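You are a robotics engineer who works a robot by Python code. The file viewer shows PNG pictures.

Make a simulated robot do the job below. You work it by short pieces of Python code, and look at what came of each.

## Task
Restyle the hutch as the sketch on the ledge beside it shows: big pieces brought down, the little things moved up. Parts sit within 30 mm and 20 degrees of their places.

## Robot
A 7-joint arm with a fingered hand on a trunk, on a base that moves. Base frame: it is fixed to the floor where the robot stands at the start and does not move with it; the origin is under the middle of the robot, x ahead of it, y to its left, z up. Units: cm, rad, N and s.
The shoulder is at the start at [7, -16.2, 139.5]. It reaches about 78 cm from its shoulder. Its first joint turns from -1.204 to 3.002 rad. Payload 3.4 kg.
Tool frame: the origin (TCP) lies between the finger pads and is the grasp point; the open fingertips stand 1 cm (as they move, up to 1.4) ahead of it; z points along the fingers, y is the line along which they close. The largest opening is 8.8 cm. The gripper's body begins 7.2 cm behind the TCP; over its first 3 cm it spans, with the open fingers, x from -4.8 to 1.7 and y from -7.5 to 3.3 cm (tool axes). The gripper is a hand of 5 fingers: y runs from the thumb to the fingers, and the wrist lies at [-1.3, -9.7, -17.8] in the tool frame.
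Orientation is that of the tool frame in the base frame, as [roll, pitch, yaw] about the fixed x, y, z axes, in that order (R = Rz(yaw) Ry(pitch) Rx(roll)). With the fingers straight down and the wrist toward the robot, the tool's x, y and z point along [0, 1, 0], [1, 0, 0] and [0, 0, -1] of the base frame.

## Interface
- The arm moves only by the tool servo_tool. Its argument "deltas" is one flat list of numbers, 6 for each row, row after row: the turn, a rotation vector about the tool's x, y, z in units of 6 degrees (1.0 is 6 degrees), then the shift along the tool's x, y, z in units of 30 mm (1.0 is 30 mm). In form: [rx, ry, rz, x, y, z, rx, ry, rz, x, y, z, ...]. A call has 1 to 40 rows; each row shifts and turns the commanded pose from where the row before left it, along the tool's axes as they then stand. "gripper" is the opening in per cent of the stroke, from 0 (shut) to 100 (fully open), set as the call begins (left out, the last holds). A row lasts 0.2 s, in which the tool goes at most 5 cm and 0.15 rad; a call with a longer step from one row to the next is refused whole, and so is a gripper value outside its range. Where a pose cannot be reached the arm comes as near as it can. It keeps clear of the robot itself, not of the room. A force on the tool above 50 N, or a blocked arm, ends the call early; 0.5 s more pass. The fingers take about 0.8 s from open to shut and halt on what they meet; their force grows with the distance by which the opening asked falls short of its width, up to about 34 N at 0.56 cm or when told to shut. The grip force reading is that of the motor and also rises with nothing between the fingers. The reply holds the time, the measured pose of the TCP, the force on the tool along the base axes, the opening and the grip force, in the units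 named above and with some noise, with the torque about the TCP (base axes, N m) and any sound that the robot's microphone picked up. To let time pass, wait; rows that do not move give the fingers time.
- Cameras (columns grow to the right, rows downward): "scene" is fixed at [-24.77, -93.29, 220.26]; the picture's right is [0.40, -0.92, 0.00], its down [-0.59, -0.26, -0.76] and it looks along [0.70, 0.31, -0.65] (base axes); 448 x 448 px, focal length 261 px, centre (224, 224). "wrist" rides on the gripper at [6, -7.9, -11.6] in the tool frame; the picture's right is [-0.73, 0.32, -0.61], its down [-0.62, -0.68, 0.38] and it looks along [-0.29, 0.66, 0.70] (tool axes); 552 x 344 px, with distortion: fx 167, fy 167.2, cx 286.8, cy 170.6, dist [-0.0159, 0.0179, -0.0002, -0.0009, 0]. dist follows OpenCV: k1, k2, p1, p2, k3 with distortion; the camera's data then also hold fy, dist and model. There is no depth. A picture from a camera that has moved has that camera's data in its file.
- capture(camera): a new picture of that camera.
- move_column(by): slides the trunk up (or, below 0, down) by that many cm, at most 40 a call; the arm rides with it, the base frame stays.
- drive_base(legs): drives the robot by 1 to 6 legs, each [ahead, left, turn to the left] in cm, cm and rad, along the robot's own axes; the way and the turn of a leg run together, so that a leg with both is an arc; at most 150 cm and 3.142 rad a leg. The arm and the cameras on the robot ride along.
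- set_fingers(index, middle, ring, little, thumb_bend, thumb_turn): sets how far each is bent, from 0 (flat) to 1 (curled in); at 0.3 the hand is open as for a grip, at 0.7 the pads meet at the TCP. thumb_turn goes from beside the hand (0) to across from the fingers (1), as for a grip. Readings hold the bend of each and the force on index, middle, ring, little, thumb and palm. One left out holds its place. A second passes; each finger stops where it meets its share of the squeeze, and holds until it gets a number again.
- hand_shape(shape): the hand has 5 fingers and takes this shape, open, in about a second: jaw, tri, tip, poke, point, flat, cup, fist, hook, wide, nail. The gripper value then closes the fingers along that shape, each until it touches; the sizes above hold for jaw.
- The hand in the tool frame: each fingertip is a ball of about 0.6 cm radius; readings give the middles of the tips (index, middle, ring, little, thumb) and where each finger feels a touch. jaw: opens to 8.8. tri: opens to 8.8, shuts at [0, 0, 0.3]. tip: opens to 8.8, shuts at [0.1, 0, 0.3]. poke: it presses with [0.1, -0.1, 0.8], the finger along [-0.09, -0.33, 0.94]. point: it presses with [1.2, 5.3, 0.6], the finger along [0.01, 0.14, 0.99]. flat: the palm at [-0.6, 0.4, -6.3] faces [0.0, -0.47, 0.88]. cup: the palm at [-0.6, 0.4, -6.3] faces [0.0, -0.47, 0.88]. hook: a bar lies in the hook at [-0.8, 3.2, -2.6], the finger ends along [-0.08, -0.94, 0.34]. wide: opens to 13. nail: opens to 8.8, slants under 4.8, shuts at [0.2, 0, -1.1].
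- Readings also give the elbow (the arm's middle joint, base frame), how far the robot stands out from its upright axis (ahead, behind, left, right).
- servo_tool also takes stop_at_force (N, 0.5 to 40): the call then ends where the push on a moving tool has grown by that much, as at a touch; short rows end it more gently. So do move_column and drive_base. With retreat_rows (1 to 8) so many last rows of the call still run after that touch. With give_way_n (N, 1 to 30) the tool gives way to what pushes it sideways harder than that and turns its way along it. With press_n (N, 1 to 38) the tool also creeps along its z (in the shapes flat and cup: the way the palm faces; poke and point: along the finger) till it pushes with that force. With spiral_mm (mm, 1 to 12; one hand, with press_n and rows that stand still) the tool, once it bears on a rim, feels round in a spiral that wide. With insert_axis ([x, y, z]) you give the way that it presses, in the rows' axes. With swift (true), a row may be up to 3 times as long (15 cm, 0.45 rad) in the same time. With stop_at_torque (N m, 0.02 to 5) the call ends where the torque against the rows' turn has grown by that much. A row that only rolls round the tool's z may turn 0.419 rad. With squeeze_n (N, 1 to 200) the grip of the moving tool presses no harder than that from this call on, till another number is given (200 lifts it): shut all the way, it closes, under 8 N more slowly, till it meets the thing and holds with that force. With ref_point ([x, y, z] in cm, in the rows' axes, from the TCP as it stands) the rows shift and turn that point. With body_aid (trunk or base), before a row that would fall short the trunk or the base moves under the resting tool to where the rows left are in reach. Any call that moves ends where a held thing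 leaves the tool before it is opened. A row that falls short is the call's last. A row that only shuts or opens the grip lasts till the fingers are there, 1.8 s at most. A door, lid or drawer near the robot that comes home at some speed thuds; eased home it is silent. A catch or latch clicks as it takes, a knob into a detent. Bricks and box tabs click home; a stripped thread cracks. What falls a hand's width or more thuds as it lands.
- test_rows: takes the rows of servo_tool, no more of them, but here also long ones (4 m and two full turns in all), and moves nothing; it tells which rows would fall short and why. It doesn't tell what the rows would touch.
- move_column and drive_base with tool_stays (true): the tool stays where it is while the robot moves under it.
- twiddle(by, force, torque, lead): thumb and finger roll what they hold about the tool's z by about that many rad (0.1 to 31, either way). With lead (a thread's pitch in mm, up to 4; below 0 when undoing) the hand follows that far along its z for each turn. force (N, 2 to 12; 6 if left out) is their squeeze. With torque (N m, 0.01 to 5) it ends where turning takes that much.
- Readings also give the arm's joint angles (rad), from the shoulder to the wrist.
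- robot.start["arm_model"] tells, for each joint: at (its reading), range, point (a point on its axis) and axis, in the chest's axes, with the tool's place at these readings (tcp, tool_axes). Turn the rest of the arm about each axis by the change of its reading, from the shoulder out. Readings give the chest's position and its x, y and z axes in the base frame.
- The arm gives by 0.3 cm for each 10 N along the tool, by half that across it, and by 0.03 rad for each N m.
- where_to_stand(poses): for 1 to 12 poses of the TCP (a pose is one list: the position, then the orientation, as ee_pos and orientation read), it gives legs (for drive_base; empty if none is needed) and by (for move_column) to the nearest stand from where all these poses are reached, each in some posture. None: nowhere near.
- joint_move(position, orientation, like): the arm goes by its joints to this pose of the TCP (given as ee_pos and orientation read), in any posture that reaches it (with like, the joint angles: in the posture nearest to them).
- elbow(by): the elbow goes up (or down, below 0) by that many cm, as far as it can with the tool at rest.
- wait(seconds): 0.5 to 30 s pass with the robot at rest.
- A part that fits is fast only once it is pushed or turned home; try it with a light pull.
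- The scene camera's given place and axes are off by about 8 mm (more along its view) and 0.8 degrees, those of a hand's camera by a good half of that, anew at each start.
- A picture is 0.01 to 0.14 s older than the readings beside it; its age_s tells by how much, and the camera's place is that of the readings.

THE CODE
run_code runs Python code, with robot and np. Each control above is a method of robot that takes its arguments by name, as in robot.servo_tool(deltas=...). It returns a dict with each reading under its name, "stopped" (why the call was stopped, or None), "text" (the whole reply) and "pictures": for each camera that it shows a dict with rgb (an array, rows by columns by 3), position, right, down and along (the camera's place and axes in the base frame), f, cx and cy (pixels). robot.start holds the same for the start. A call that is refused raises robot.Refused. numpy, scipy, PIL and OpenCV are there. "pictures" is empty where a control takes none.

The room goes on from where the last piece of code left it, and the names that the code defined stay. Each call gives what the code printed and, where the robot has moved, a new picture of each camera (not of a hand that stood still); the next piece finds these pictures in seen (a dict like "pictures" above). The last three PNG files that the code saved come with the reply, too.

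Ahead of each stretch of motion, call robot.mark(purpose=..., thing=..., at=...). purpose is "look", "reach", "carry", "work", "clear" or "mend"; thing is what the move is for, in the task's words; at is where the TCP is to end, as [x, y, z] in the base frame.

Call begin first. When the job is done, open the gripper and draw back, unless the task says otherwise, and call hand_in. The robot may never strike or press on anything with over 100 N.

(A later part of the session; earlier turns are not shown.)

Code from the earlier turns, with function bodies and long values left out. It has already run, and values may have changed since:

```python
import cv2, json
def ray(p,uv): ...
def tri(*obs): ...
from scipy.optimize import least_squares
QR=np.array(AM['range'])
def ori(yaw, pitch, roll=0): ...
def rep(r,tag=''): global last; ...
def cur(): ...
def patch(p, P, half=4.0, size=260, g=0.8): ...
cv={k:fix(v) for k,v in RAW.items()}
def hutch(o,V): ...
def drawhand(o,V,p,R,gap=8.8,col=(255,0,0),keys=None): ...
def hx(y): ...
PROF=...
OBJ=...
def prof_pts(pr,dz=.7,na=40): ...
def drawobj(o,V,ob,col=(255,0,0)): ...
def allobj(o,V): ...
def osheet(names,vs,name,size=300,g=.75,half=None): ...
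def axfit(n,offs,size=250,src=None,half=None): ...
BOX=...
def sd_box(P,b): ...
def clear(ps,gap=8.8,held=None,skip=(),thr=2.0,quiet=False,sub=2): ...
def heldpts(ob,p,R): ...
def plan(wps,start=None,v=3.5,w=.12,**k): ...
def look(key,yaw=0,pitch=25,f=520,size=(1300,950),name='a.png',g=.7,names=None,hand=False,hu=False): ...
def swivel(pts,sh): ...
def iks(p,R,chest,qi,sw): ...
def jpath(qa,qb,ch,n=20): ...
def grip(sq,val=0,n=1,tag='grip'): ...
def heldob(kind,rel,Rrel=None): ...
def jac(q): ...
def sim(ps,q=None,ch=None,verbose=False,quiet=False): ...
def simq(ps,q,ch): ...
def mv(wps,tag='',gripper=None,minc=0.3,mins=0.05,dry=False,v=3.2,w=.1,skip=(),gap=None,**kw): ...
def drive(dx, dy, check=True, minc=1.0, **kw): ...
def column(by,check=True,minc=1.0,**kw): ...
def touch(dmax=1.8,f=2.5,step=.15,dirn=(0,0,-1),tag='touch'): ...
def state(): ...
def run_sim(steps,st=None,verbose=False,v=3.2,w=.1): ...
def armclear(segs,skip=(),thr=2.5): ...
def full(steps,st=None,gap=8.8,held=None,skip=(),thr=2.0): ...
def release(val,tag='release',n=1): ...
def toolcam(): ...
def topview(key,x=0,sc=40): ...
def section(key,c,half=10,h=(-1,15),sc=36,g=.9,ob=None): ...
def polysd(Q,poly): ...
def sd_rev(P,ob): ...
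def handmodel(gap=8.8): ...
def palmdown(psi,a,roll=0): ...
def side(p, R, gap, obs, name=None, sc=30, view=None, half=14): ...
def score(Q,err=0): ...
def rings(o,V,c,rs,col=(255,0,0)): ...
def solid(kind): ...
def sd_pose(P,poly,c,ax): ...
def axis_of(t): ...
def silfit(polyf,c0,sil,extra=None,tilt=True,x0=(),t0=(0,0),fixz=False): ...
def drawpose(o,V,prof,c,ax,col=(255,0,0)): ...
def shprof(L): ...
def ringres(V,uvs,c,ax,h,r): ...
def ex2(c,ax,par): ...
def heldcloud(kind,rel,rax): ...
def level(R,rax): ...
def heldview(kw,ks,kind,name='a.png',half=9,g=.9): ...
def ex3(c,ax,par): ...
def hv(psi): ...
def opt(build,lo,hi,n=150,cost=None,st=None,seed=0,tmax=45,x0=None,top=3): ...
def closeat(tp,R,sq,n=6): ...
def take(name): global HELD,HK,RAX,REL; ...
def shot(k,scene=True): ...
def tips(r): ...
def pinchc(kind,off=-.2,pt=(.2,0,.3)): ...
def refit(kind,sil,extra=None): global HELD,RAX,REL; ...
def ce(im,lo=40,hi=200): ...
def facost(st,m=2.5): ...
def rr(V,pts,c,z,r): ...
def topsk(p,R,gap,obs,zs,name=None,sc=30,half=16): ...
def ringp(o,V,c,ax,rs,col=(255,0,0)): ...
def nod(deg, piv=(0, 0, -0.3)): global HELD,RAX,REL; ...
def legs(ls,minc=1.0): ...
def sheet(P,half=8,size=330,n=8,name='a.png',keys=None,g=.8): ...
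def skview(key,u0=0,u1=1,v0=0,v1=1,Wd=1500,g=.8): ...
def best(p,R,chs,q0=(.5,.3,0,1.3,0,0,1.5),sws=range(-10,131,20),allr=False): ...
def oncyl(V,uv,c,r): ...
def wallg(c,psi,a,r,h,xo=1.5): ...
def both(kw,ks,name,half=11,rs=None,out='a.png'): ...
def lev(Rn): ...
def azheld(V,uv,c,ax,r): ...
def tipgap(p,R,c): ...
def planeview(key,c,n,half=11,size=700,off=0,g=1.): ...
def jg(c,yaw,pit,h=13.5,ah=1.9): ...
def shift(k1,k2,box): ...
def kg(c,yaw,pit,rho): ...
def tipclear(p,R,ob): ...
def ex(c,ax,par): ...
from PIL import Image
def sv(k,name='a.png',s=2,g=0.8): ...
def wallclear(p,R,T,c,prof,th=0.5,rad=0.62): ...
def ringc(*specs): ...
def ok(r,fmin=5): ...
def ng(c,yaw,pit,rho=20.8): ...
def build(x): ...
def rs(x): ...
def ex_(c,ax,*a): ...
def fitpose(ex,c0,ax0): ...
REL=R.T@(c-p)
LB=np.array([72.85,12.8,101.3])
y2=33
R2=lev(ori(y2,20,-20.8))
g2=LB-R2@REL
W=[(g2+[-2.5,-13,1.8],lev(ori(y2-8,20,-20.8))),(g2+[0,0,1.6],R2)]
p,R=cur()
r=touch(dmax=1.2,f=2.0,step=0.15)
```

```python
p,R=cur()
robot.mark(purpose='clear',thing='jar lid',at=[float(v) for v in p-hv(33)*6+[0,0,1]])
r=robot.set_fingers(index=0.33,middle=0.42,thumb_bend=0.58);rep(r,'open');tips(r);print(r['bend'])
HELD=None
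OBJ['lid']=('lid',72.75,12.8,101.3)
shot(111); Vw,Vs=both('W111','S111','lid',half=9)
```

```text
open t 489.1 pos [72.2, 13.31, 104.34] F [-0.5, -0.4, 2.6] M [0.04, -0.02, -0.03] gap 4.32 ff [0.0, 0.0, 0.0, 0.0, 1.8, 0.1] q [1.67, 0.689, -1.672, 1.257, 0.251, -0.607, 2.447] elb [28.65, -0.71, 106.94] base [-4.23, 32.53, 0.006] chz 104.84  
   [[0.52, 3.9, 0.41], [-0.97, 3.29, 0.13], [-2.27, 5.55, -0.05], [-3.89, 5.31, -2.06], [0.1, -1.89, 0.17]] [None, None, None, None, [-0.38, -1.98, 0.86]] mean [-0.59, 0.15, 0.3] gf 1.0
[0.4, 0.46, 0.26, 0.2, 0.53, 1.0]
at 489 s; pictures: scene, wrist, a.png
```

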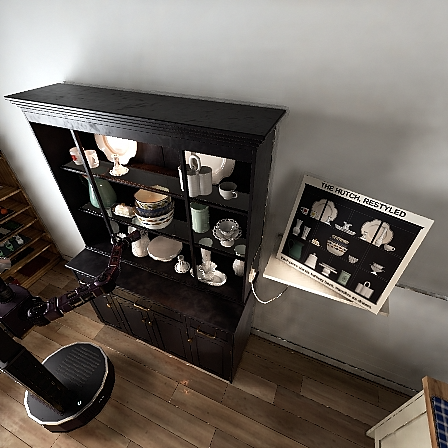

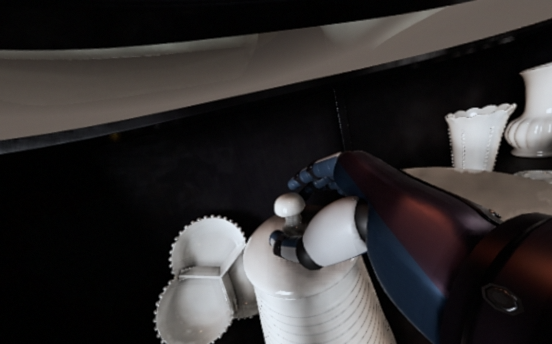

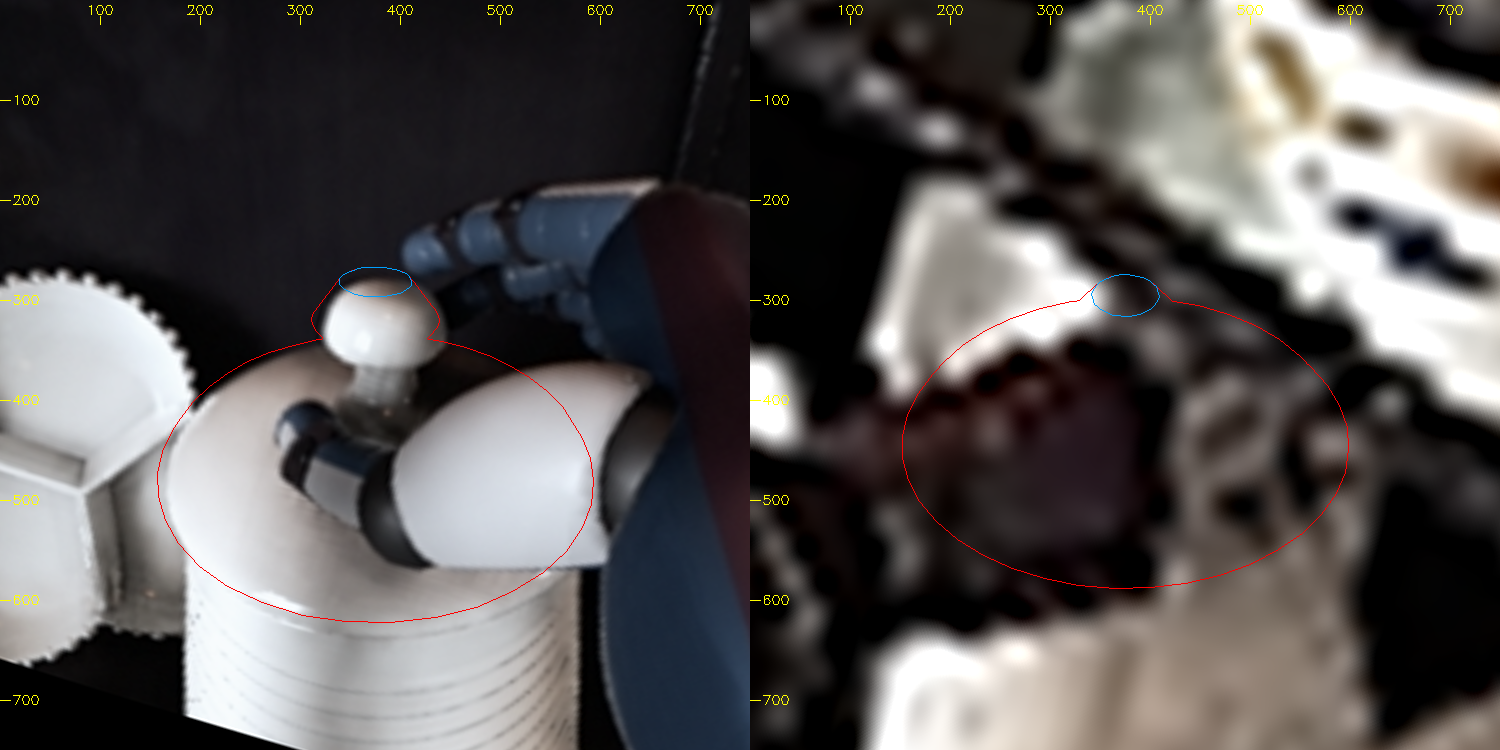

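```python
sheet(np.array([69,-42,92.]),half=15,size=370,n=12,name='a.png')
ks=[k for k in cv if k.startswith('W') and not k[1:].isdigit()];print(ks)
im=skview('WK',Wd=1400); 
try: Image.fromarray(np.asarray(im)).save('b.png')
except Exception as e: print(e,type(im))
print(PROF['epv'],PROF['dishend'])
```

```text
['W56', 'W57', 'W58', 'W54', 'W55', 'W53', 'W49', 'W25', 'W26', 'W24', 'W47', 'W59', 'W105', 'W106', 'W48', 'W36', 'W104', 'W107', 'W12', 'W31', 'W8', 'W69', 'W9', 'W7', 'W4', 'W6', 'W68', 'W3', 'W76', 'W83', 'W60', 'W2', 'W10', 'W0', 'S', 'S100', 'S101', 'S102', 'S103', 'S104', 'S105', 'S106', 'S107', 'S108', 'S109', 'S110', 'S111', 'S12', 'S16', 'S17', 'S18', 'S19', 'S23', 'S24', 'S25', 'S27', 'S30', 'S31', 'S32', 'S33', 'S34', 'S35', 'S36', 'S37', 'S38', 'S40', 'S41', 'S42', 'S43', 'S45', 'S46', 'S47', 'S48', 'S49', 'S5', 'S50', 'S51', 'S52', 'S53', 'S54', 'S55', 'S56', 'S57', 'S58', 'S59', 'S60', 'S62', 'S63', 'S64', 'S66', 'S68', 'S69', 'S70', 'S71', 'S72', 'S74', 'S75', 'S76', 'S78', 'S79', 'S80', 'S81', 'S82', 'S83', 'S84', 'S85', 'S86', 'S88', 'S89', 'S90', 'S91', 'S92', 'S93', 'S94', 'S95', 'S96', 'S97', 'S98', 'S99', 'W1']
['WK', 'WK2']
[(1, 2.5), (4, 3.4), (7.5, 3), (9, 2.8), (11.5, 5)] [(0, 3.5), (4.3, 5.5)]
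at 489 s; pictures: a.png, b.png
```

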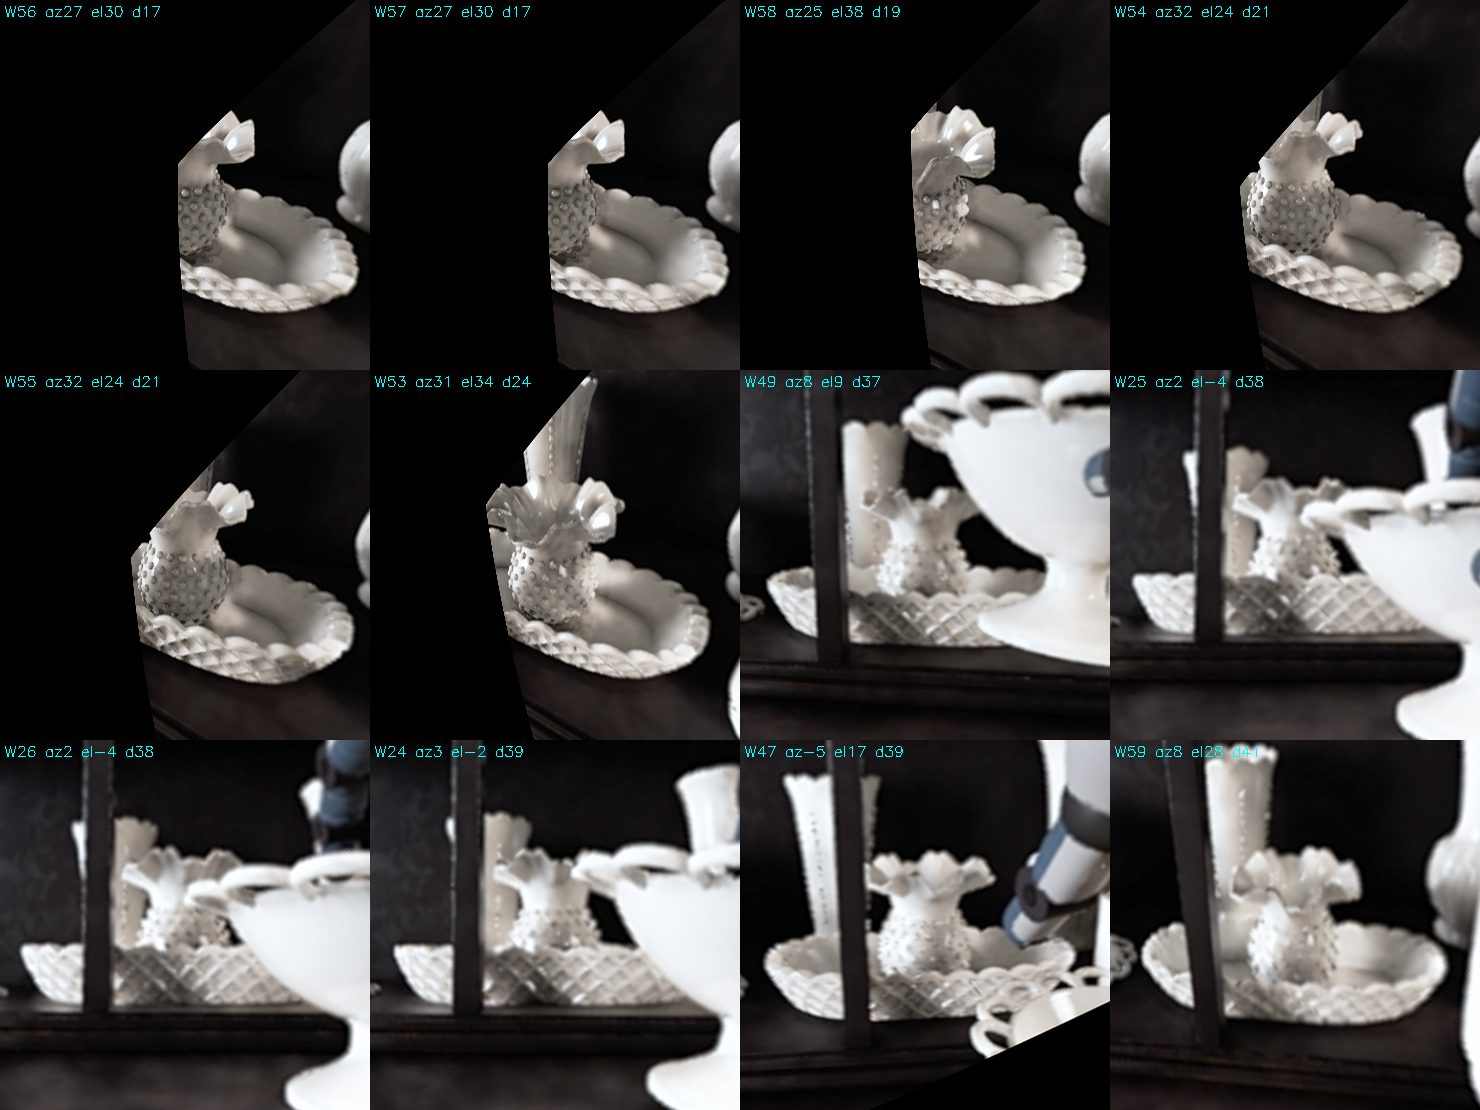

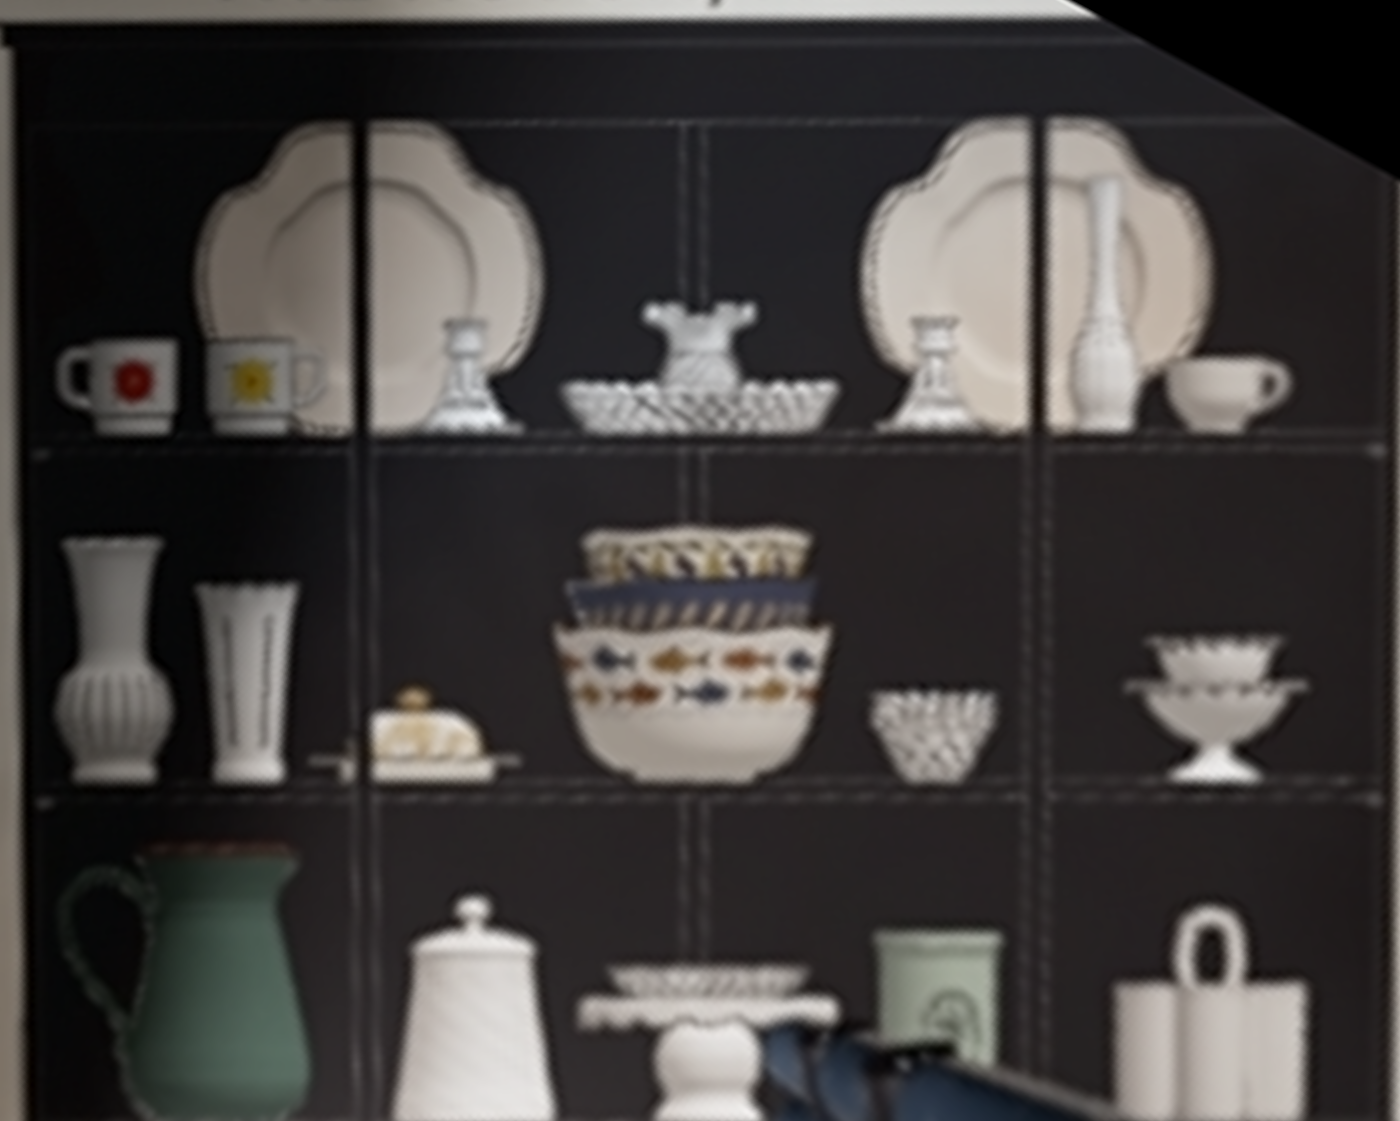

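```python
P=np.array([69,-41,92.])
VV={}
ims=[]
for k in ['W53','W59','W47','W106','W55','W48']:
    V=patch(cv[k],P,half=14,size=500); VV[k]=V
    a=np.ascontiguousarray(V['rgb']).astype(np.uint8).copy()
    for t in range(0,500,50):
        cv2.line(a,(t,0),(t,8),(255,255,0),1);cv2.line(a,(0,t),(8,t),(255,255,0),1)
    cv2.putText(a,k,(20,30),0,0.6,(0,255,255),1)
    ims.append(a)
Image.fromarray(np.vstack([np.hstack(ims[:3]),np.hstack(ims[3:])])).save('a.png')
```

```text
at 489 s; pictures: a.png
```

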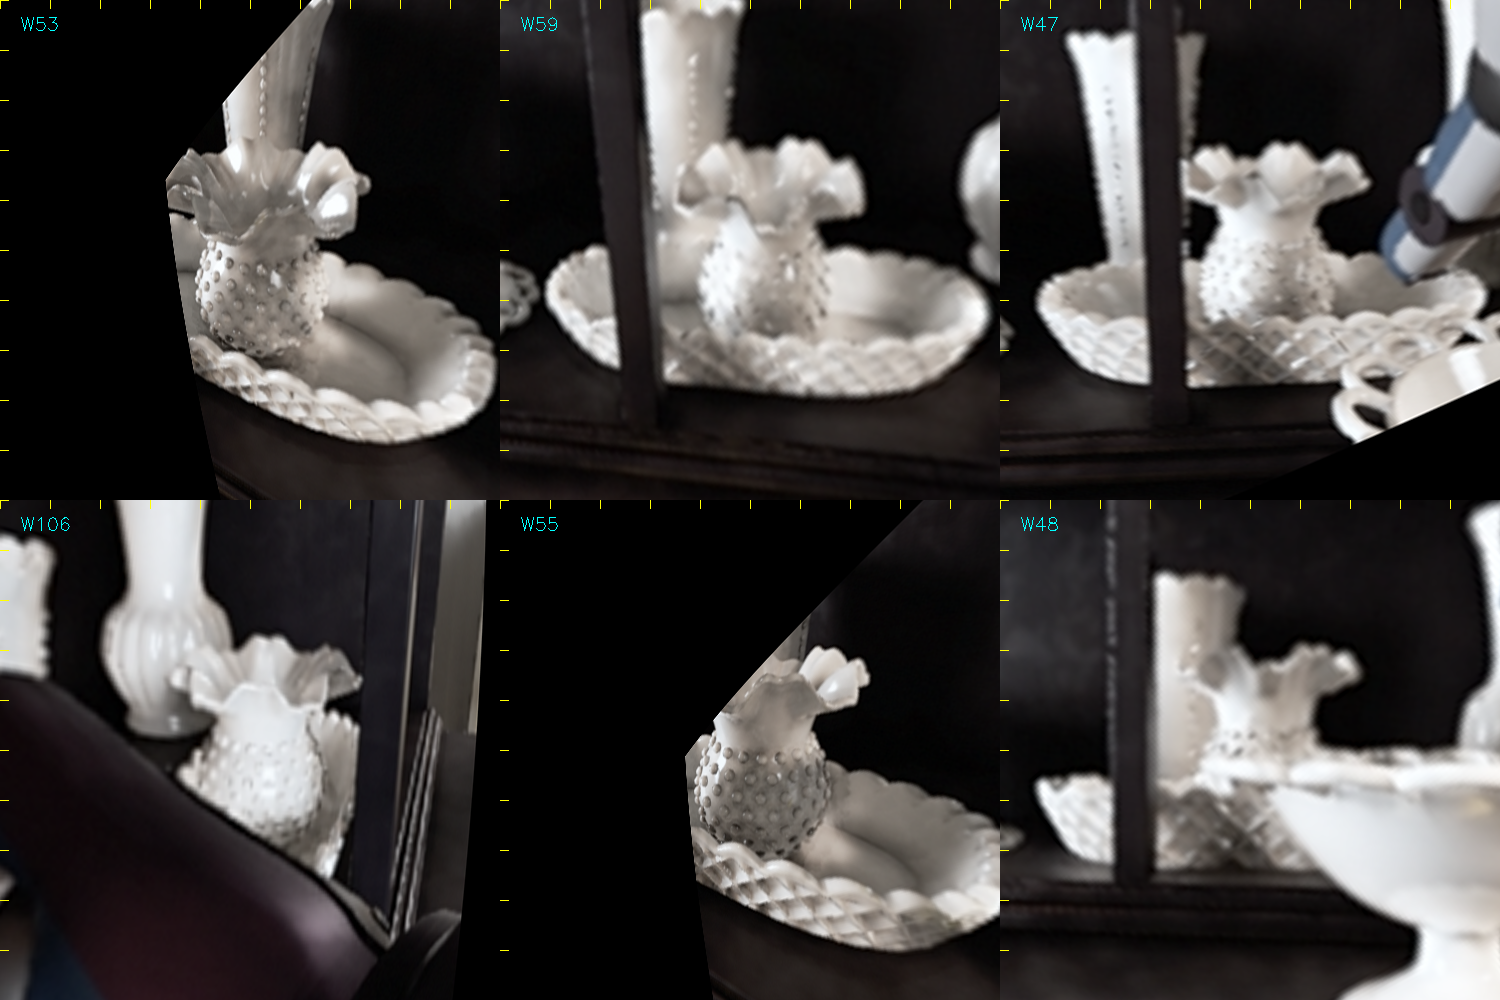

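```python
c,e=tri((VV['W53'],(262,292)),(VV['W59'],(266,285)),(VV['W47'],(267,280)),(VV['W106'],(262,283)),(VV['W55'],(264,287)));print(c,e)
# dish rim ellipse
obs=[(VV['W53'],[(330,254),(400,278),(455,308),(493,345),(490,385),(440,412),(380,408),(290,378),(230,355)]),
     (VV['W59'],[(47,290),(75,255),(350,250),(430,262),(487,303),(450,335),(380,342),(300,342),(200,335)]),
     (VV['W47'],[(38,292),(75,270),(130,262),(350,255),(484,295),(300,320),(220,320),(110,318)]),
     (VV['W55'],[(335,262),(400,282),(450,305),(490,340),(470,385),(400,392),(300,368),(230,340)])]
def rr_(V,uv):
    d=ray(V,uv); d=np.array(d[1] if isinstance(d,tuple) else d);return d/np.linalg.norm(d)
def fe(x):
    t=np.linspace(0,2*np.pi,1500);ca,sa_=np.cos(x[5]),np.sin(x[5]);n=x[6]
    ex=x[3]*np.sign(np.cos(t))*np.abs(np.cos(t))**(2/n);ey=x[4]*np.sign(np.sin(t))*np.abs(np.sin(t))**(2/n)
    Pp=np.c_[x[0]+ca*ex-sa_*ey,x[1]+sa_*ex+ca*ey,np.full_like(t,x[2])]
    return [np.linalg.norm(np.cross(Pp-np.array(V['position']),rr_(V,uv)),axis=1).min() for V,uvs in obs for uv in uvs]
s_=least_squares(fe,[69,-42,90.7,6.3,12,0,2.2],diff_step=2e-3,x_scale=[1,1,1,1,1,.1,.3]);print(s_.x,np.sqrt(np.mean(s_.fun**2)))
ims=[section(k,np.array([c[0],c[1],86.2]),half=8,h=(-1,13),sc=45) for k in ['W49','W106','W24','W55']]
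Image.fromarray(np.vstack([np.hstack(ims[:2]),np.hstack(ims[2:])])).save('a.png')
```

```text
[ 68.7  -41.99  89.94] [0.23, 0.06, 0.35, 0.38, 0.2]
[ 68.7  -41.66  90.02   5.26  12.37   0.03   2.44] 0.17336120712983424
at 489 s; pictures: a.png
```

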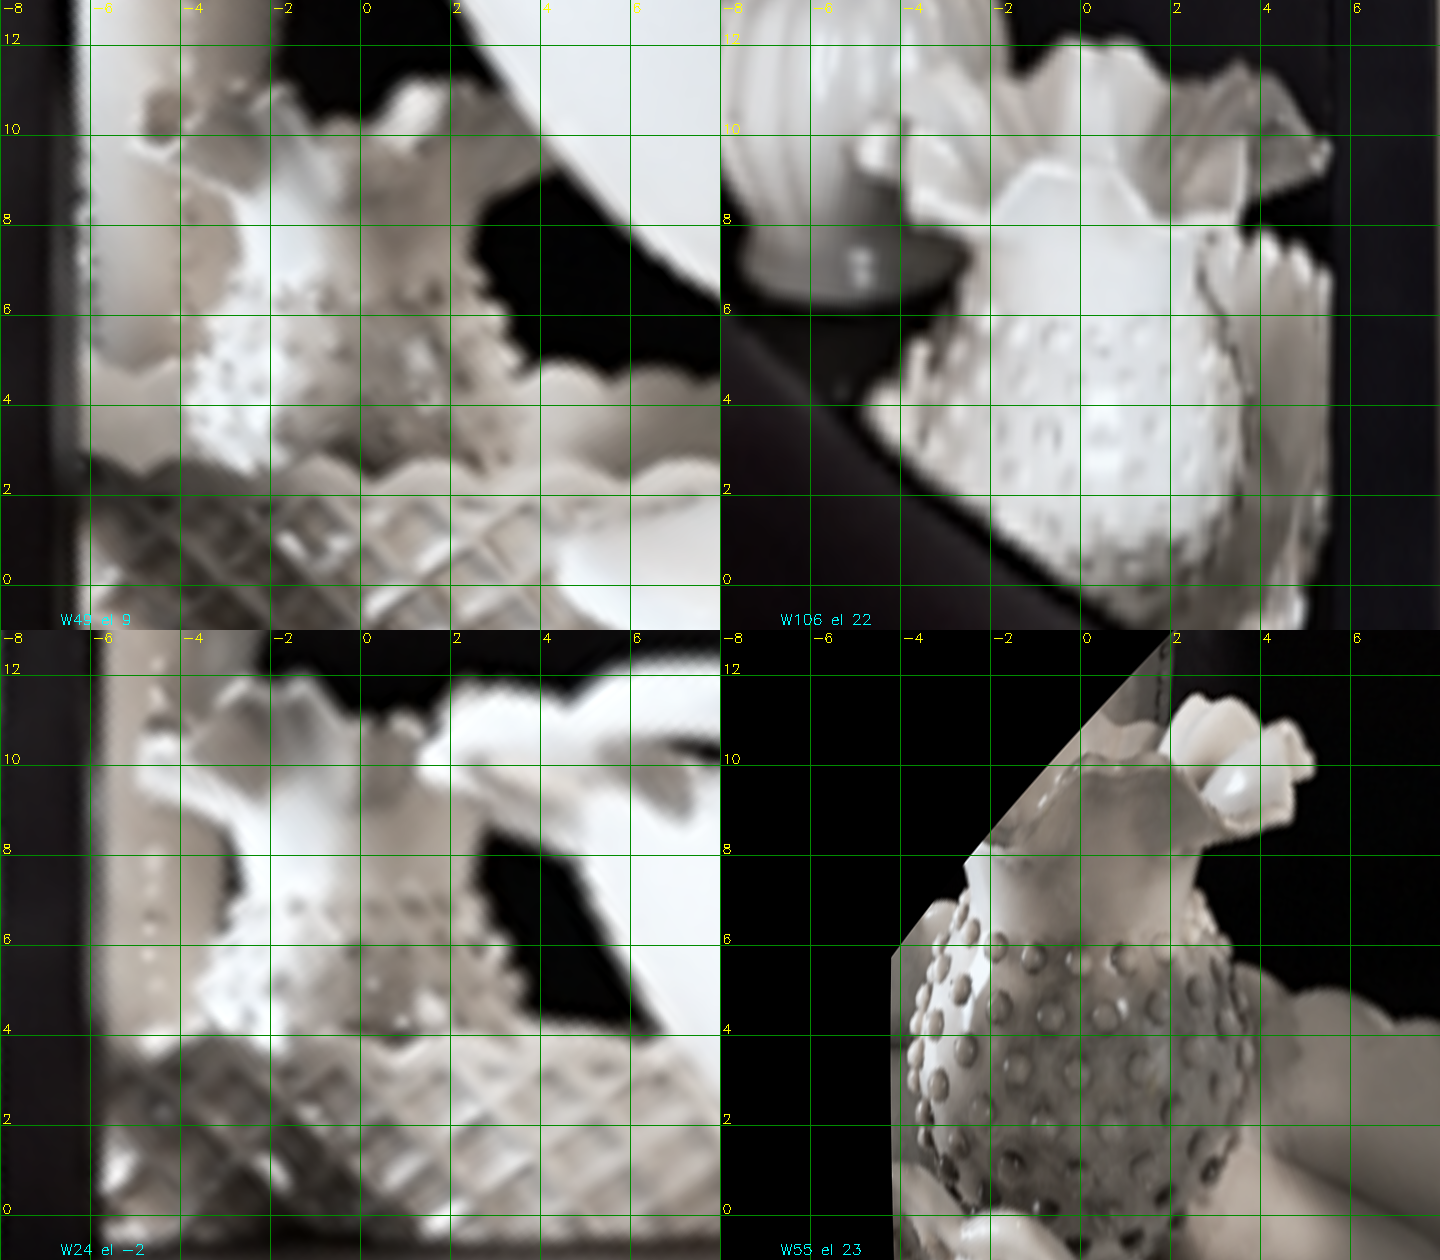

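```python
PROF['epv']=[(0.5,2.4),(2,3.3),(3.8,3.75),(6.2,3.0),(7.6,2.5),(8.5,2.7),(9.4,5.05),(11.3,4.6)]
OBJ['epv']=('epv',68.7,-42.0,86.2); EV=np.array([68.7,-42.0,86.2])
BOX['dish']=(63.4,74,-54.1,-29.3,86.4,90.2)
DC=np.array([68.7,-41.66,86.2])
p0,R0=cur()
SV=np.array([51.5,-17,83.4])
def build(x):
    bx,by,oy,psi2,psd=x
    g,Rg=wallg(EV,42,37,3.4,9.75,0.2)
    gs,Rs=wallg(SV,psi2,37,3.4,9.75,0.2)
    gd,Rd=wallg(DC,psd,28,4.4,2.3,0.9)
    o=np.array([51.5,oy,103.])
    S=[('arm',[(p0-hv(33)*1.5+[0,0,0.45],R0,0.8),(p0-hv(33)*8+[0,0,1.0],R0),(o,Rg)]),('base',(bx,by,0)),
       ('arm',[(g-Rg[:,2]*5+Rg[:,1]*1.0,Rg),(g,Rg,1),(g+[0,0,4.2],Rg,1),(g+[-3,-3.5,4.4],Rg),(g+[-17,-4,4.4],Rg),(gs+[0,0,4],Rs),(gs,Rs,1),(gs-Rs[:,2]*5,Rs),
               (gd+[-9,-2,8],Rd),(gd+[-1,0,3.5],Rd),(gd,Rd,1),(gd+[0,-10,1.5],Rd),(gd+[-16,-10,2],Rd)])]
    return S
res=opt(build,[-6,-70,-5,25,0],[4,-50,16,60,12],n=100,tmax=60)
```

```text
0.162 [  0.1 -70.   -5.   32.8   8.6] 0.16 {'lim': 0.16, 'j': 3.0, 'sig': 4.36, 'j2': 1.24, 'j6': 0.88, 'j4': 1.2, 'step': 0.16} [ 2.09  0.9  -2.35  2.3   0.25 -0.99  1.87]
0.161 [ -0.6 -66.6  -5.   28.9  10.5] 0.16 {'lim': 0.16, 'j': 3.0, 'sig': 4.36, 'j2': 1.24, 'j6': 0.88, 'j4': 1.12, 'step': 0.17} [ 2.14  1.02 -2.4   2.24  0.23 -0.82  1.77]
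0.16 [  1.9 -70.   -5.   25.6  12. ] 0.16 {'lim': 0.16, 'j': 4.0, 'sig': 4.36, 'j2': 1.24, 'j6': 0.88, 'j4': 1.21, 'step': 0.16} [ 2.12  0.96 -2.38  2.35  0.21 -0.95  1.84]
100 tries
at 489 s; pictures: none, as the robot has not moved
```

```python
def split(S):
    out=[]
    for s in S:
        if s[0]=='arm': out+=[('arm',[w]) for w in s[1]]
        else: out.append(s)
    return out
for x in ([-1,-66,-5,30,10],[-1,-72,-5,30,10]):
    o=run_sim(split(build(x)),state(),True);print()
print([j['range'] for j in robot.start['arm_model']['joints']] if 'joints' in robot.start['arm_model'] else QR)
```

```text
arm {'lim': 0.55, 'j': 7.0, 'sig': 8.21, 'j2': 0.73, 'j6': -0.6, 'j4': 1.26, 'step': 0.03} err 0 step 0.03 end [ 1.68  0.73 -1.67  1.32  0.26 -0.62  2.44] sw 94
 arm {'lim': 0.56, 'j': 7.0, 'sig': 8.42, 'j2': 0.95, 'j6': -0.62, 'j4': 1.32, 'step': 0.11} err 0 step 0.11 end [ 1.72  0.95 -1.68  1.6   0.26 -0.69  2.44] sw 93
 arm {'lim': 0.16, 'j': 3.0, 'sig': 4.37, 'j2': 1.24, 'j6': 0.88, 'j4': 1.21, 'step': 0.13} err 0 step 0.13 end [ 2.32  1.24 -2.4   1.21 -0.09  0.88  1.77] sw 102
 arm {'lim': 0.16, 'j': 3.0, 'sig': 6.73, 'j2': 1.24, 'j6': 0.88, 'j4': 1.18, 'step': 0.08} err 0 step 0.08 end [ 1.95  0.65 -2.17  1.18  0.15  0.34  1.76] sw 116
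 arm {'lim': 0.4, 'j': 3.0, 'sig': 7.7, 'j2': 0.65, 'j6': 0.34, 'j4': 1.08, 'step': 0.03} err 0 step 0.03 end [ 1.79  0.59 -2.07  1.08  0.16  0.33  1.67] sw 114
 arm {'lim': 0.41, 'j': 3.0, 'sig': 7.61, 'j2': 0.59, 'j6': 0.36, 'j4': 1.07, 'step': 0.02} err 0 step 0.02 end [ 1.91  0.57 -2.15  1.07  0.16  0.36  1.77] sw 117
 arm {'lim': 0.39, 'j': 3.0, 'sig': 7.61, 'j2': 0.72, 'j6': 0.36, 'j4': 1.07, 'step': 0.06} err 0 step 0.06 end [ 1.97  0.72 -2.18  1.24  0.14  0.34  1.74] sw 115
 arm {'lim': 0.12, 'j': 3.0, 'sig': 7.94, 'j2': 1.06, 'j6': 0.34, 'j4': 1.24, 'step': 0.16} err 0 step 0.16 end [ 2.36  1.06 -2.45  1.97  0.08  0.02  1.76] sw 111
 arm {'lim': 0.12, 'j': 3.0, 'sig': 7.94, 'j2': 1.06, 'j6': 0.02, 'j4': 1.92, 'step': 0.13} err 0 step 0.13 end [ 2.04  0.16 -2.06  1.92  0.34 -0.97  2.01] sw 125
 arm {'lim': 0.39, 'j': 6.0, 'sig': 11.42, 'j2': 0.16, 'j6': -0.97, 'j4': 1.91, 'step': 0.03} err 0 step 0.03 end [ 1.94  0.14 -2.1   1.91  0.23 -1.02  2.05] sw 123
 arm {'lim': 0.36, 'j': 6.0, 'sig': 11.71, 'j2': 0.2, 'j6': -1.02, 'j4': 1.91, 'step': 0.05} err 0 step 0.05 end [ 2.06  0.2  -2.06  2.06  0.33 -1.06  2.03] sw 124
 arm {'lim': 0.23, 'j': 3.0, 'sig': 9.34, 'j2': 0.64, 'j6': -0.75, 'j4': 1.94, 'step': 0.07} err 0 step 0.07 end [ 2.2   0.64 -2.34  1.94  0.53 -0.75  1.81] sw 124
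 arm {'lim': 0.23, 'j': 3.0, 'sig': 8.13, 'j2': 0.64, 'j6': -0.59, 'j4': 1.54, 'step': 0.13} err 0 step 0.13 end [ 1.98  0.46 -2.31  1.54  0.49 -0.59  1.82] sw 127
 arm {'lim': 0.26, 'j': 3.0, 'sig': 8.13, 'j2': 0.46, 'j6': -0.58, 'j4': 1.46, 'step': 0.03} err 0 step 0.03 end [ 1.87  0.44 -2.28  1.46  0.4  -0.58  1.86] sw 126
 arm {'lim': 0.22, 'j': 3.0, 'sig': 7.54, 'j2': 0.65, 'j6': -0.38, 'j4': 1.46, 'step': 0.07} err 0 step 0.07 end [ 1.94  0.65 -2.35  1.46  0.37 -0.38  1.79] sw 125
 arm {'lim': 0.16, 'j': 3.0, 'sig': 7.54, 'j2': 1.03, 'j6': -0.38, 'j4': 1.46, 'step': 0.16} err 0 step 0.16 end [ 2.14  1.03 -2.4   2.22  0.24 -0.81  1.76] sw 114

 arm {'lim': 0.55, 'j': 7.0, 'sig': 8.21, 'j2': 0.73, 'j6': -0.6, 'j4': 1.26, 'step': 0.03} err 0 step 0.03 end [ 1.68  0.73 -1.67  1.32  0.26 -0.62  2.44] sw 94
 arm {'lim': 0.56, 'j': 7.0, 'sig': 8.42, 'j2': 0.95, 'j6': -0.62, 'j4': 1.32, 'step': 0.11} err 0 step 0.11 end [ 1.72  0.95 -1.68  1.6   0.26 -0.69  2.44] sw 93
 arm {'lim': 0.16, 'j': 3.0, 'sig': 4.37, 'j2': 1.24, 'j6': 0.88, 'j4': 1.21, 'step': 0.13} err 0 step 0.13 end [ 2.32  1.24 -2.4   1.21 -0.09  0.88  1.77] sw 102
 arm {'lim': 0.16, 'j': 3.0, 'sig': 6.73, 'j2': 1.24, 'j6': 0.88, 'j4': 1.21, 'step': 0.09} err 0 step 0.09 end [ 1.95  0.55 -2.15  1.23  0.15  0.2   1.81] sw 118
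 arm {'lim': 0.41, 'j': 3.0, 'sig': 8.08, 'j2': 0.55, 'j6': 0.2, 'j4': 1.12, 'step': 0.03} err 0 step 0.03 end [ 1.79  0.5  -2.05  1.12  0.13  0.19  1.73] sw 114
 arm {'lim': 0.42, 'j': 3.0, 'sig': 7.97, 'j2': 0.5, 'j6': 0.23, 'j4': 1.11, 'step': 0.02} err 0 step 0.02 end [ 1.91  0.47 -2.14  1.11  0.15  0.23  1.82] sw 119
 arm {'lim': 0.41, 'j': 3.0, 'sig': 7.97, 'j2': 0.63, 'j6': 0.23, 'j4': 1.11, 'step': 0.07} err 0 step 0.07 end [ 1.97  0.63 -2.16  1.31  0.13  0.19  1.8 ] sw 116
 arm {'lim': 0.25, 'j': 3.0, 'sig': 8.59, 'j2': 0.94, 'j6': 0.19, 'j4': 1.31, 'step': 0.16} err 0 step 0.16 end [ 2.26  0.94 -2.32  2.04  0.12 -0.17  1.78] sw 113
 arm {'lim': 0.25, 'j': 3.0, 'sig': 8.59, 'j2': 0.94, 'j6': -0.17, 'j4': 1.74, 'step': 0.12} err 0 step 0.12 end [ 2.01 -0.02 -2.02  1.74  0.42 -0.98  1.98] sw 126
 arm {'lim': 0.36, 'j': 2.0, 'sig': 11.07, 'j2': -0.02, 'j6': -0.98, 'j4': 1.74, 'step': 0.03} err 0 step 0.03 end [ 1.92 -0.04 -2.06  1.74  0.32 -1.02  2.03] sw 125
 arm {'lim': 0.35, 'j': 6.0, 'sig': 11.65, 'j2': 0.02, 'j6': -1.02, 'j4': 1.74, 'step': 0.06} err 0 step 0.06 end [ 2.03  0.02 -2.01  1.89  0.41 -1.07  2.02] sw 126
 arm {'lim': 0.33, 'j': 3.0, 'sig': 9.82, 'j2': 0.49, 'j6': -0.87, 'j4': 1.89, 'step': 0.07} err 0 step 0.07 end [ 2.14  0.49 -2.24  1.91  0.58 -0.87  1.85] sw 125
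 arm {'lim': 0.32, 'j': 3.0, 'sig': 8.21, 'j2': 0.49, 'j6': -0.68, 'j4': 1.48, 'step': 0.14} err 0 step 0.14 end [ 1.94  0.32 -2.24  1.48  0.56 -0.68  1.8 ] sw 127
 arm {'lim': 0.32, 'j': 3.0, 'sig': 8.21, 'j2': 0.32, 'j6': -0.66, 'j4': 1.41, 'step': 0.02} err 0 step 0.02 end [ 1.84  0.3  -2.24  1.41  0.48 -0.66  1.84] sw 126
 arm {'lim': 0.27, 'j': 3.0, 'sig': 7.9, 'j2': 0.54, 'j6': -0.51, 'j4': 1.41, 'step': 0.08} err 0 step 0.08 end [ 1.91  0.54 -2.29  1.48  0.42 -0.51  1.79] sw 125
 arm {'lim': 0.26, 'j': 3.0, 'sig': 7.9, 'j2': 0.84, 'j6': -0.51, 'j4': 1.48, 'step': 0.16} err 0 step 0.16 end [ 2.05  0.84 -2.3   2.25  0.27 -0.99  1.87] sw 117

[[-1.15  2.97]
 [-0.4   2.57]
 [-2.57  2.57]
 [ 0.03  2.51]
 [-2.86  2.86]
 [-1.41  1.41]
 [-3.    3.  ]]
at 489 s; pictures: none, as the robot has not moved
```

```python
p0,R0=cur()
robot.mark(purpose='clear',thing='jar lid',at=[51.5,0,103])
W=[(p0-hv(33)*1.2+[0,0,0.5],R0,0.7),(p0-hv(33)*7+[0,0,1.0],R0),(np.array([51.5,0,103.]),palmdown(22,40))]
r=mv(W[:2],'back',skip=('lid','jar'),gap=4.3)
shot(112); both('W112','S112','lid',half=9,out='b.png')
if r['stopped'] is None:
    r=mv(W[2:],'out',gripper=42,squeeze_n=14)
    g,Rg=wallg(EV,42,37,3.4,9.75,0.2)
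    robot.mark(purpose='reach',thing='ruffled vase',at=[float(v) for v in g])
    r=legs([(1.5,-56)])
    shot(113); both('W113','S113','epv',half=14)
```

```text
clear(6 rows): []
  joints 0.23 {'lim': 0.55, 'j': 7.0, 'sig': 8.2, 'j2': 0.92, 'j6': -0.6, 'j4': 1.25, 'step': 0.1} step 0.1
back t 490.9 pos [66.48, 9.35, 105.21] F [-0.3, -0.1, -0.2] M [-0.02, -0.01, -0.02] gap 5.69 ff [0.0, 0.0, 0.0, 0.0, 0.0, 0.0] q [1.688, 0.934, -1.641, 1.574, 0.264, -0.691, 2.41] elb [23.83, -6.03, 106.94] base [-4.23, 32.53, 0.006] chz 104.83  
clear(14 rows): []
  joints -0.47 {'lim': -0.47, 'j': 3.0, 'sig': 3.88, 'j2': 1.26, 'j6': 0.13, 'j4': 1.57, 'step': 0.24} step 0.24
Traceback (most recent call last):
  File "code207", line 7, in <module>
    r=mv(W[2:],'out',gripper=42,squeeze_n=14)
  File "code35", line 9, in mv
    assert s[0]>mins,'joint margin'
           ^^^^^^^^^
AssertionError: joint margin
at 491 s; pictures: scene, wrist, b.png
```

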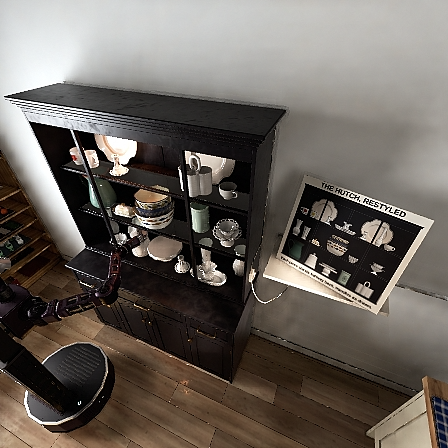

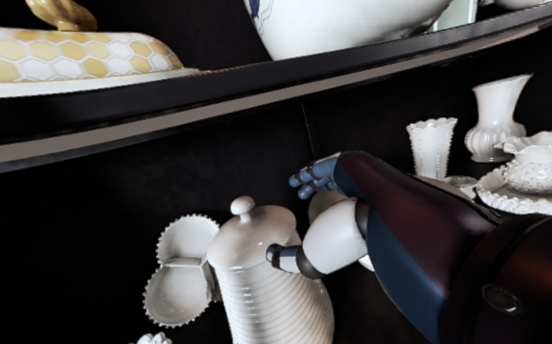

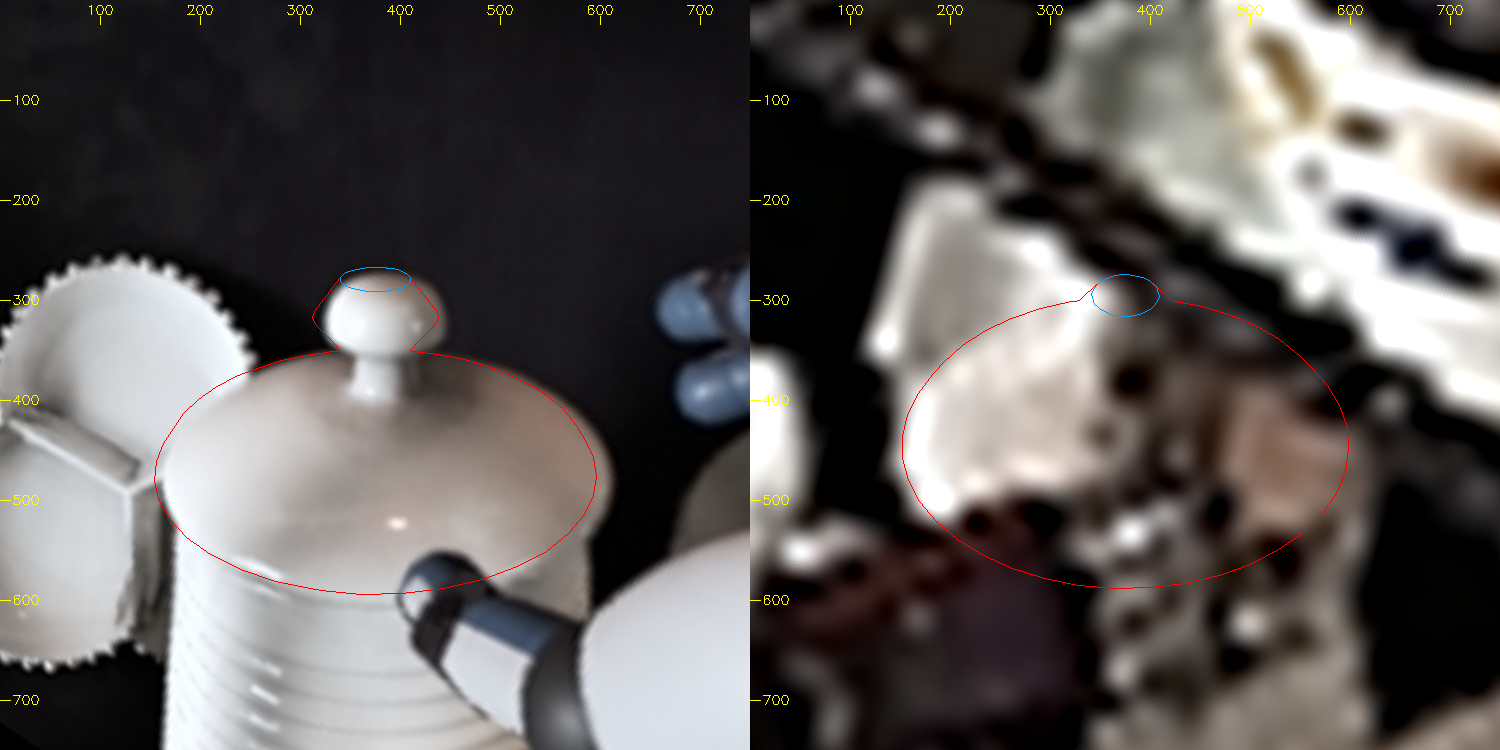

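```python
p0,R0=cur()
def build(x):
    bx,by,oy,oz,ps0,a0,psi2,psd=x
    g,Rg=wallg(EV,42,37,3.4,9.75,0.2)
    gs,Rs=wallg(SV,psi2,37,3.4,9.75,0.2)
    gd,Rd=wallg(DC,psd,28,4.4,2.3,0.9)
    o=np.array([51.5,oy,oz])
    S=[('arm',[(o,palmdown(ps0,a0))]),('base',(bx,by,0)),
       ('arm',[(g-Rg[:,2]*5+Rg[:,1]*1.0,Rg),(g,Rg,1),(g+[0,0,4.2],Rg,1),(g+[-3,-3.5,4.4],Rg),(g+[-17,-4,4.4],Rg),(gs+[0,0,4],Rs),(gs,Rs,1),(gs-Rs[:,2]*5,Rs),
               (gd+[-9,-2,8],Rd),(gd+[-1,0,3.5],Rd),(gd,Rd,1),(gd+[0,-10,1.5],Rd),(gd+[-14,-10,2],Rd)])]
    return S
res=opt(build,[-3,-72,-8,102,20,37,25,4],[4,-52,14,110,48,70,50,12],n=150,tmax=80)
```

```text
0.177 [  2.5 -70.7   9.6 105.4  20.6  54.9  40.3   9.7] 0.18 {'lim': 0.2, 'j': 4.0, 'sig': 4.55, 'j2': 1.37, 'j6': 0.12, 'j4': 1.37, 'step': 0.15} [ 2.01  0.94 -2.24  2.31  0.27 -1.02  1.79]
0.177 [  2.9 -71.3  11.4 106.2  21.2  53.   38.1   9.1] 0.18 {'lim': 0.18, 'j': 4.0, 'sig': 5.18, 'j2': 1.32, 'j6': 0.09, 'j4': 1.39, 'step': 0.15} [ 1.96  0.93 -2.17  2.33  0.28 -1.07  1.76]
0.177 [  2.7 -72.   14.  102.8  20.   51.6  41.7   8.3] 0.18 {'lim': 0.19, 'j': 4.0, 'sig': 6.76, 'j2': 1.26, 'j6': 0.08, 'j4': 1.38, 'step': 0.15} [ 1.98  0.88 -2.2   2.32  0.29 -1.1   1.82]
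150 tries
at 491 s; pictures: none, as the robot has not moved
```

```python
x=[1.0,-70,10,104,21,53,40,9]; S=build(x)
full(S[:2],gap=4.3,skip=('lid',))
robot.mark(purpose='clear',thing='jar lid',at=[51.5,10,104])
r=mv(S[0][1],'out',gripper=42,squeeze_n=14)
if r['stopped'] is None:
    g,Rg=wallg(EV,42,37,3.4,9.75,0.2)
    robot.mark(purpose='reach',thing='ruffled vase',at=[float(v) for v in g])
    r=legs([(0.5,-70)])
    shot(113); both('W113','S113','epv',half=14)
```

```text
arm {'lim': 0.42, 'j': 4.0, 'sig': 4.63, 'j2': 1.36, 'j6': -0.35, 'j4': 1.57, 'step': 0.1} err 0 step 0.1 end [ 1.95  1.36 -1.92  2.09  0.02 -0.35  1.64] sw 93
score 0.21 {'lim': 0.42, 'j': 4.0, 'sig': 4.63, 'j2': 1.36, 'j6': -0.35, 'j4': 1.57, 'step': 0.1}
clear(13 rows): []
clear(25 rows): []
forearm: []
clear(13 rows): []
  joints 0.21 {'lim': 0.42, 'j': 4.0, 'sig': 4.63, 'j2': 1.36, 'j6': -0.35, 'j4': 1.57, 'step': 0.1} step 0.1
out t 494.6 pos [51.6, 10.04, 103.98] F [-0.3, -0.5, 0.1] M [0.01, 0.0, 0.01] gap 3.73 ff [0.0, 0.0, 0.1, 0.0, 0.1, 0.0] q [1.981, 1.368, -1.943, 2.094, 0.045, -0.347, 1.611] elb [11.78, -13.1, 107.13] base [-4.23, 32.53, 0.006] chz 104.65  
clear(37 rows): []
drive t 498.6 pos [51.22, -60.17, 103.98] F [-0.4, 0.0, 0.2] M [0.01, -0.02, 0.02] gap 3.73 ff [0.1, 0.0, 0.0, 0.1, 0.0, 0.0] q [1.981, 1.367, -1.943, 2.096, 0.047, -0.351, 1.609] elb [10.72, -82.22, 107.27] base [-4.24, -36.51, -0.01] chz 104.55
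at 499 s; pictures: scene, wrist, a.png
```

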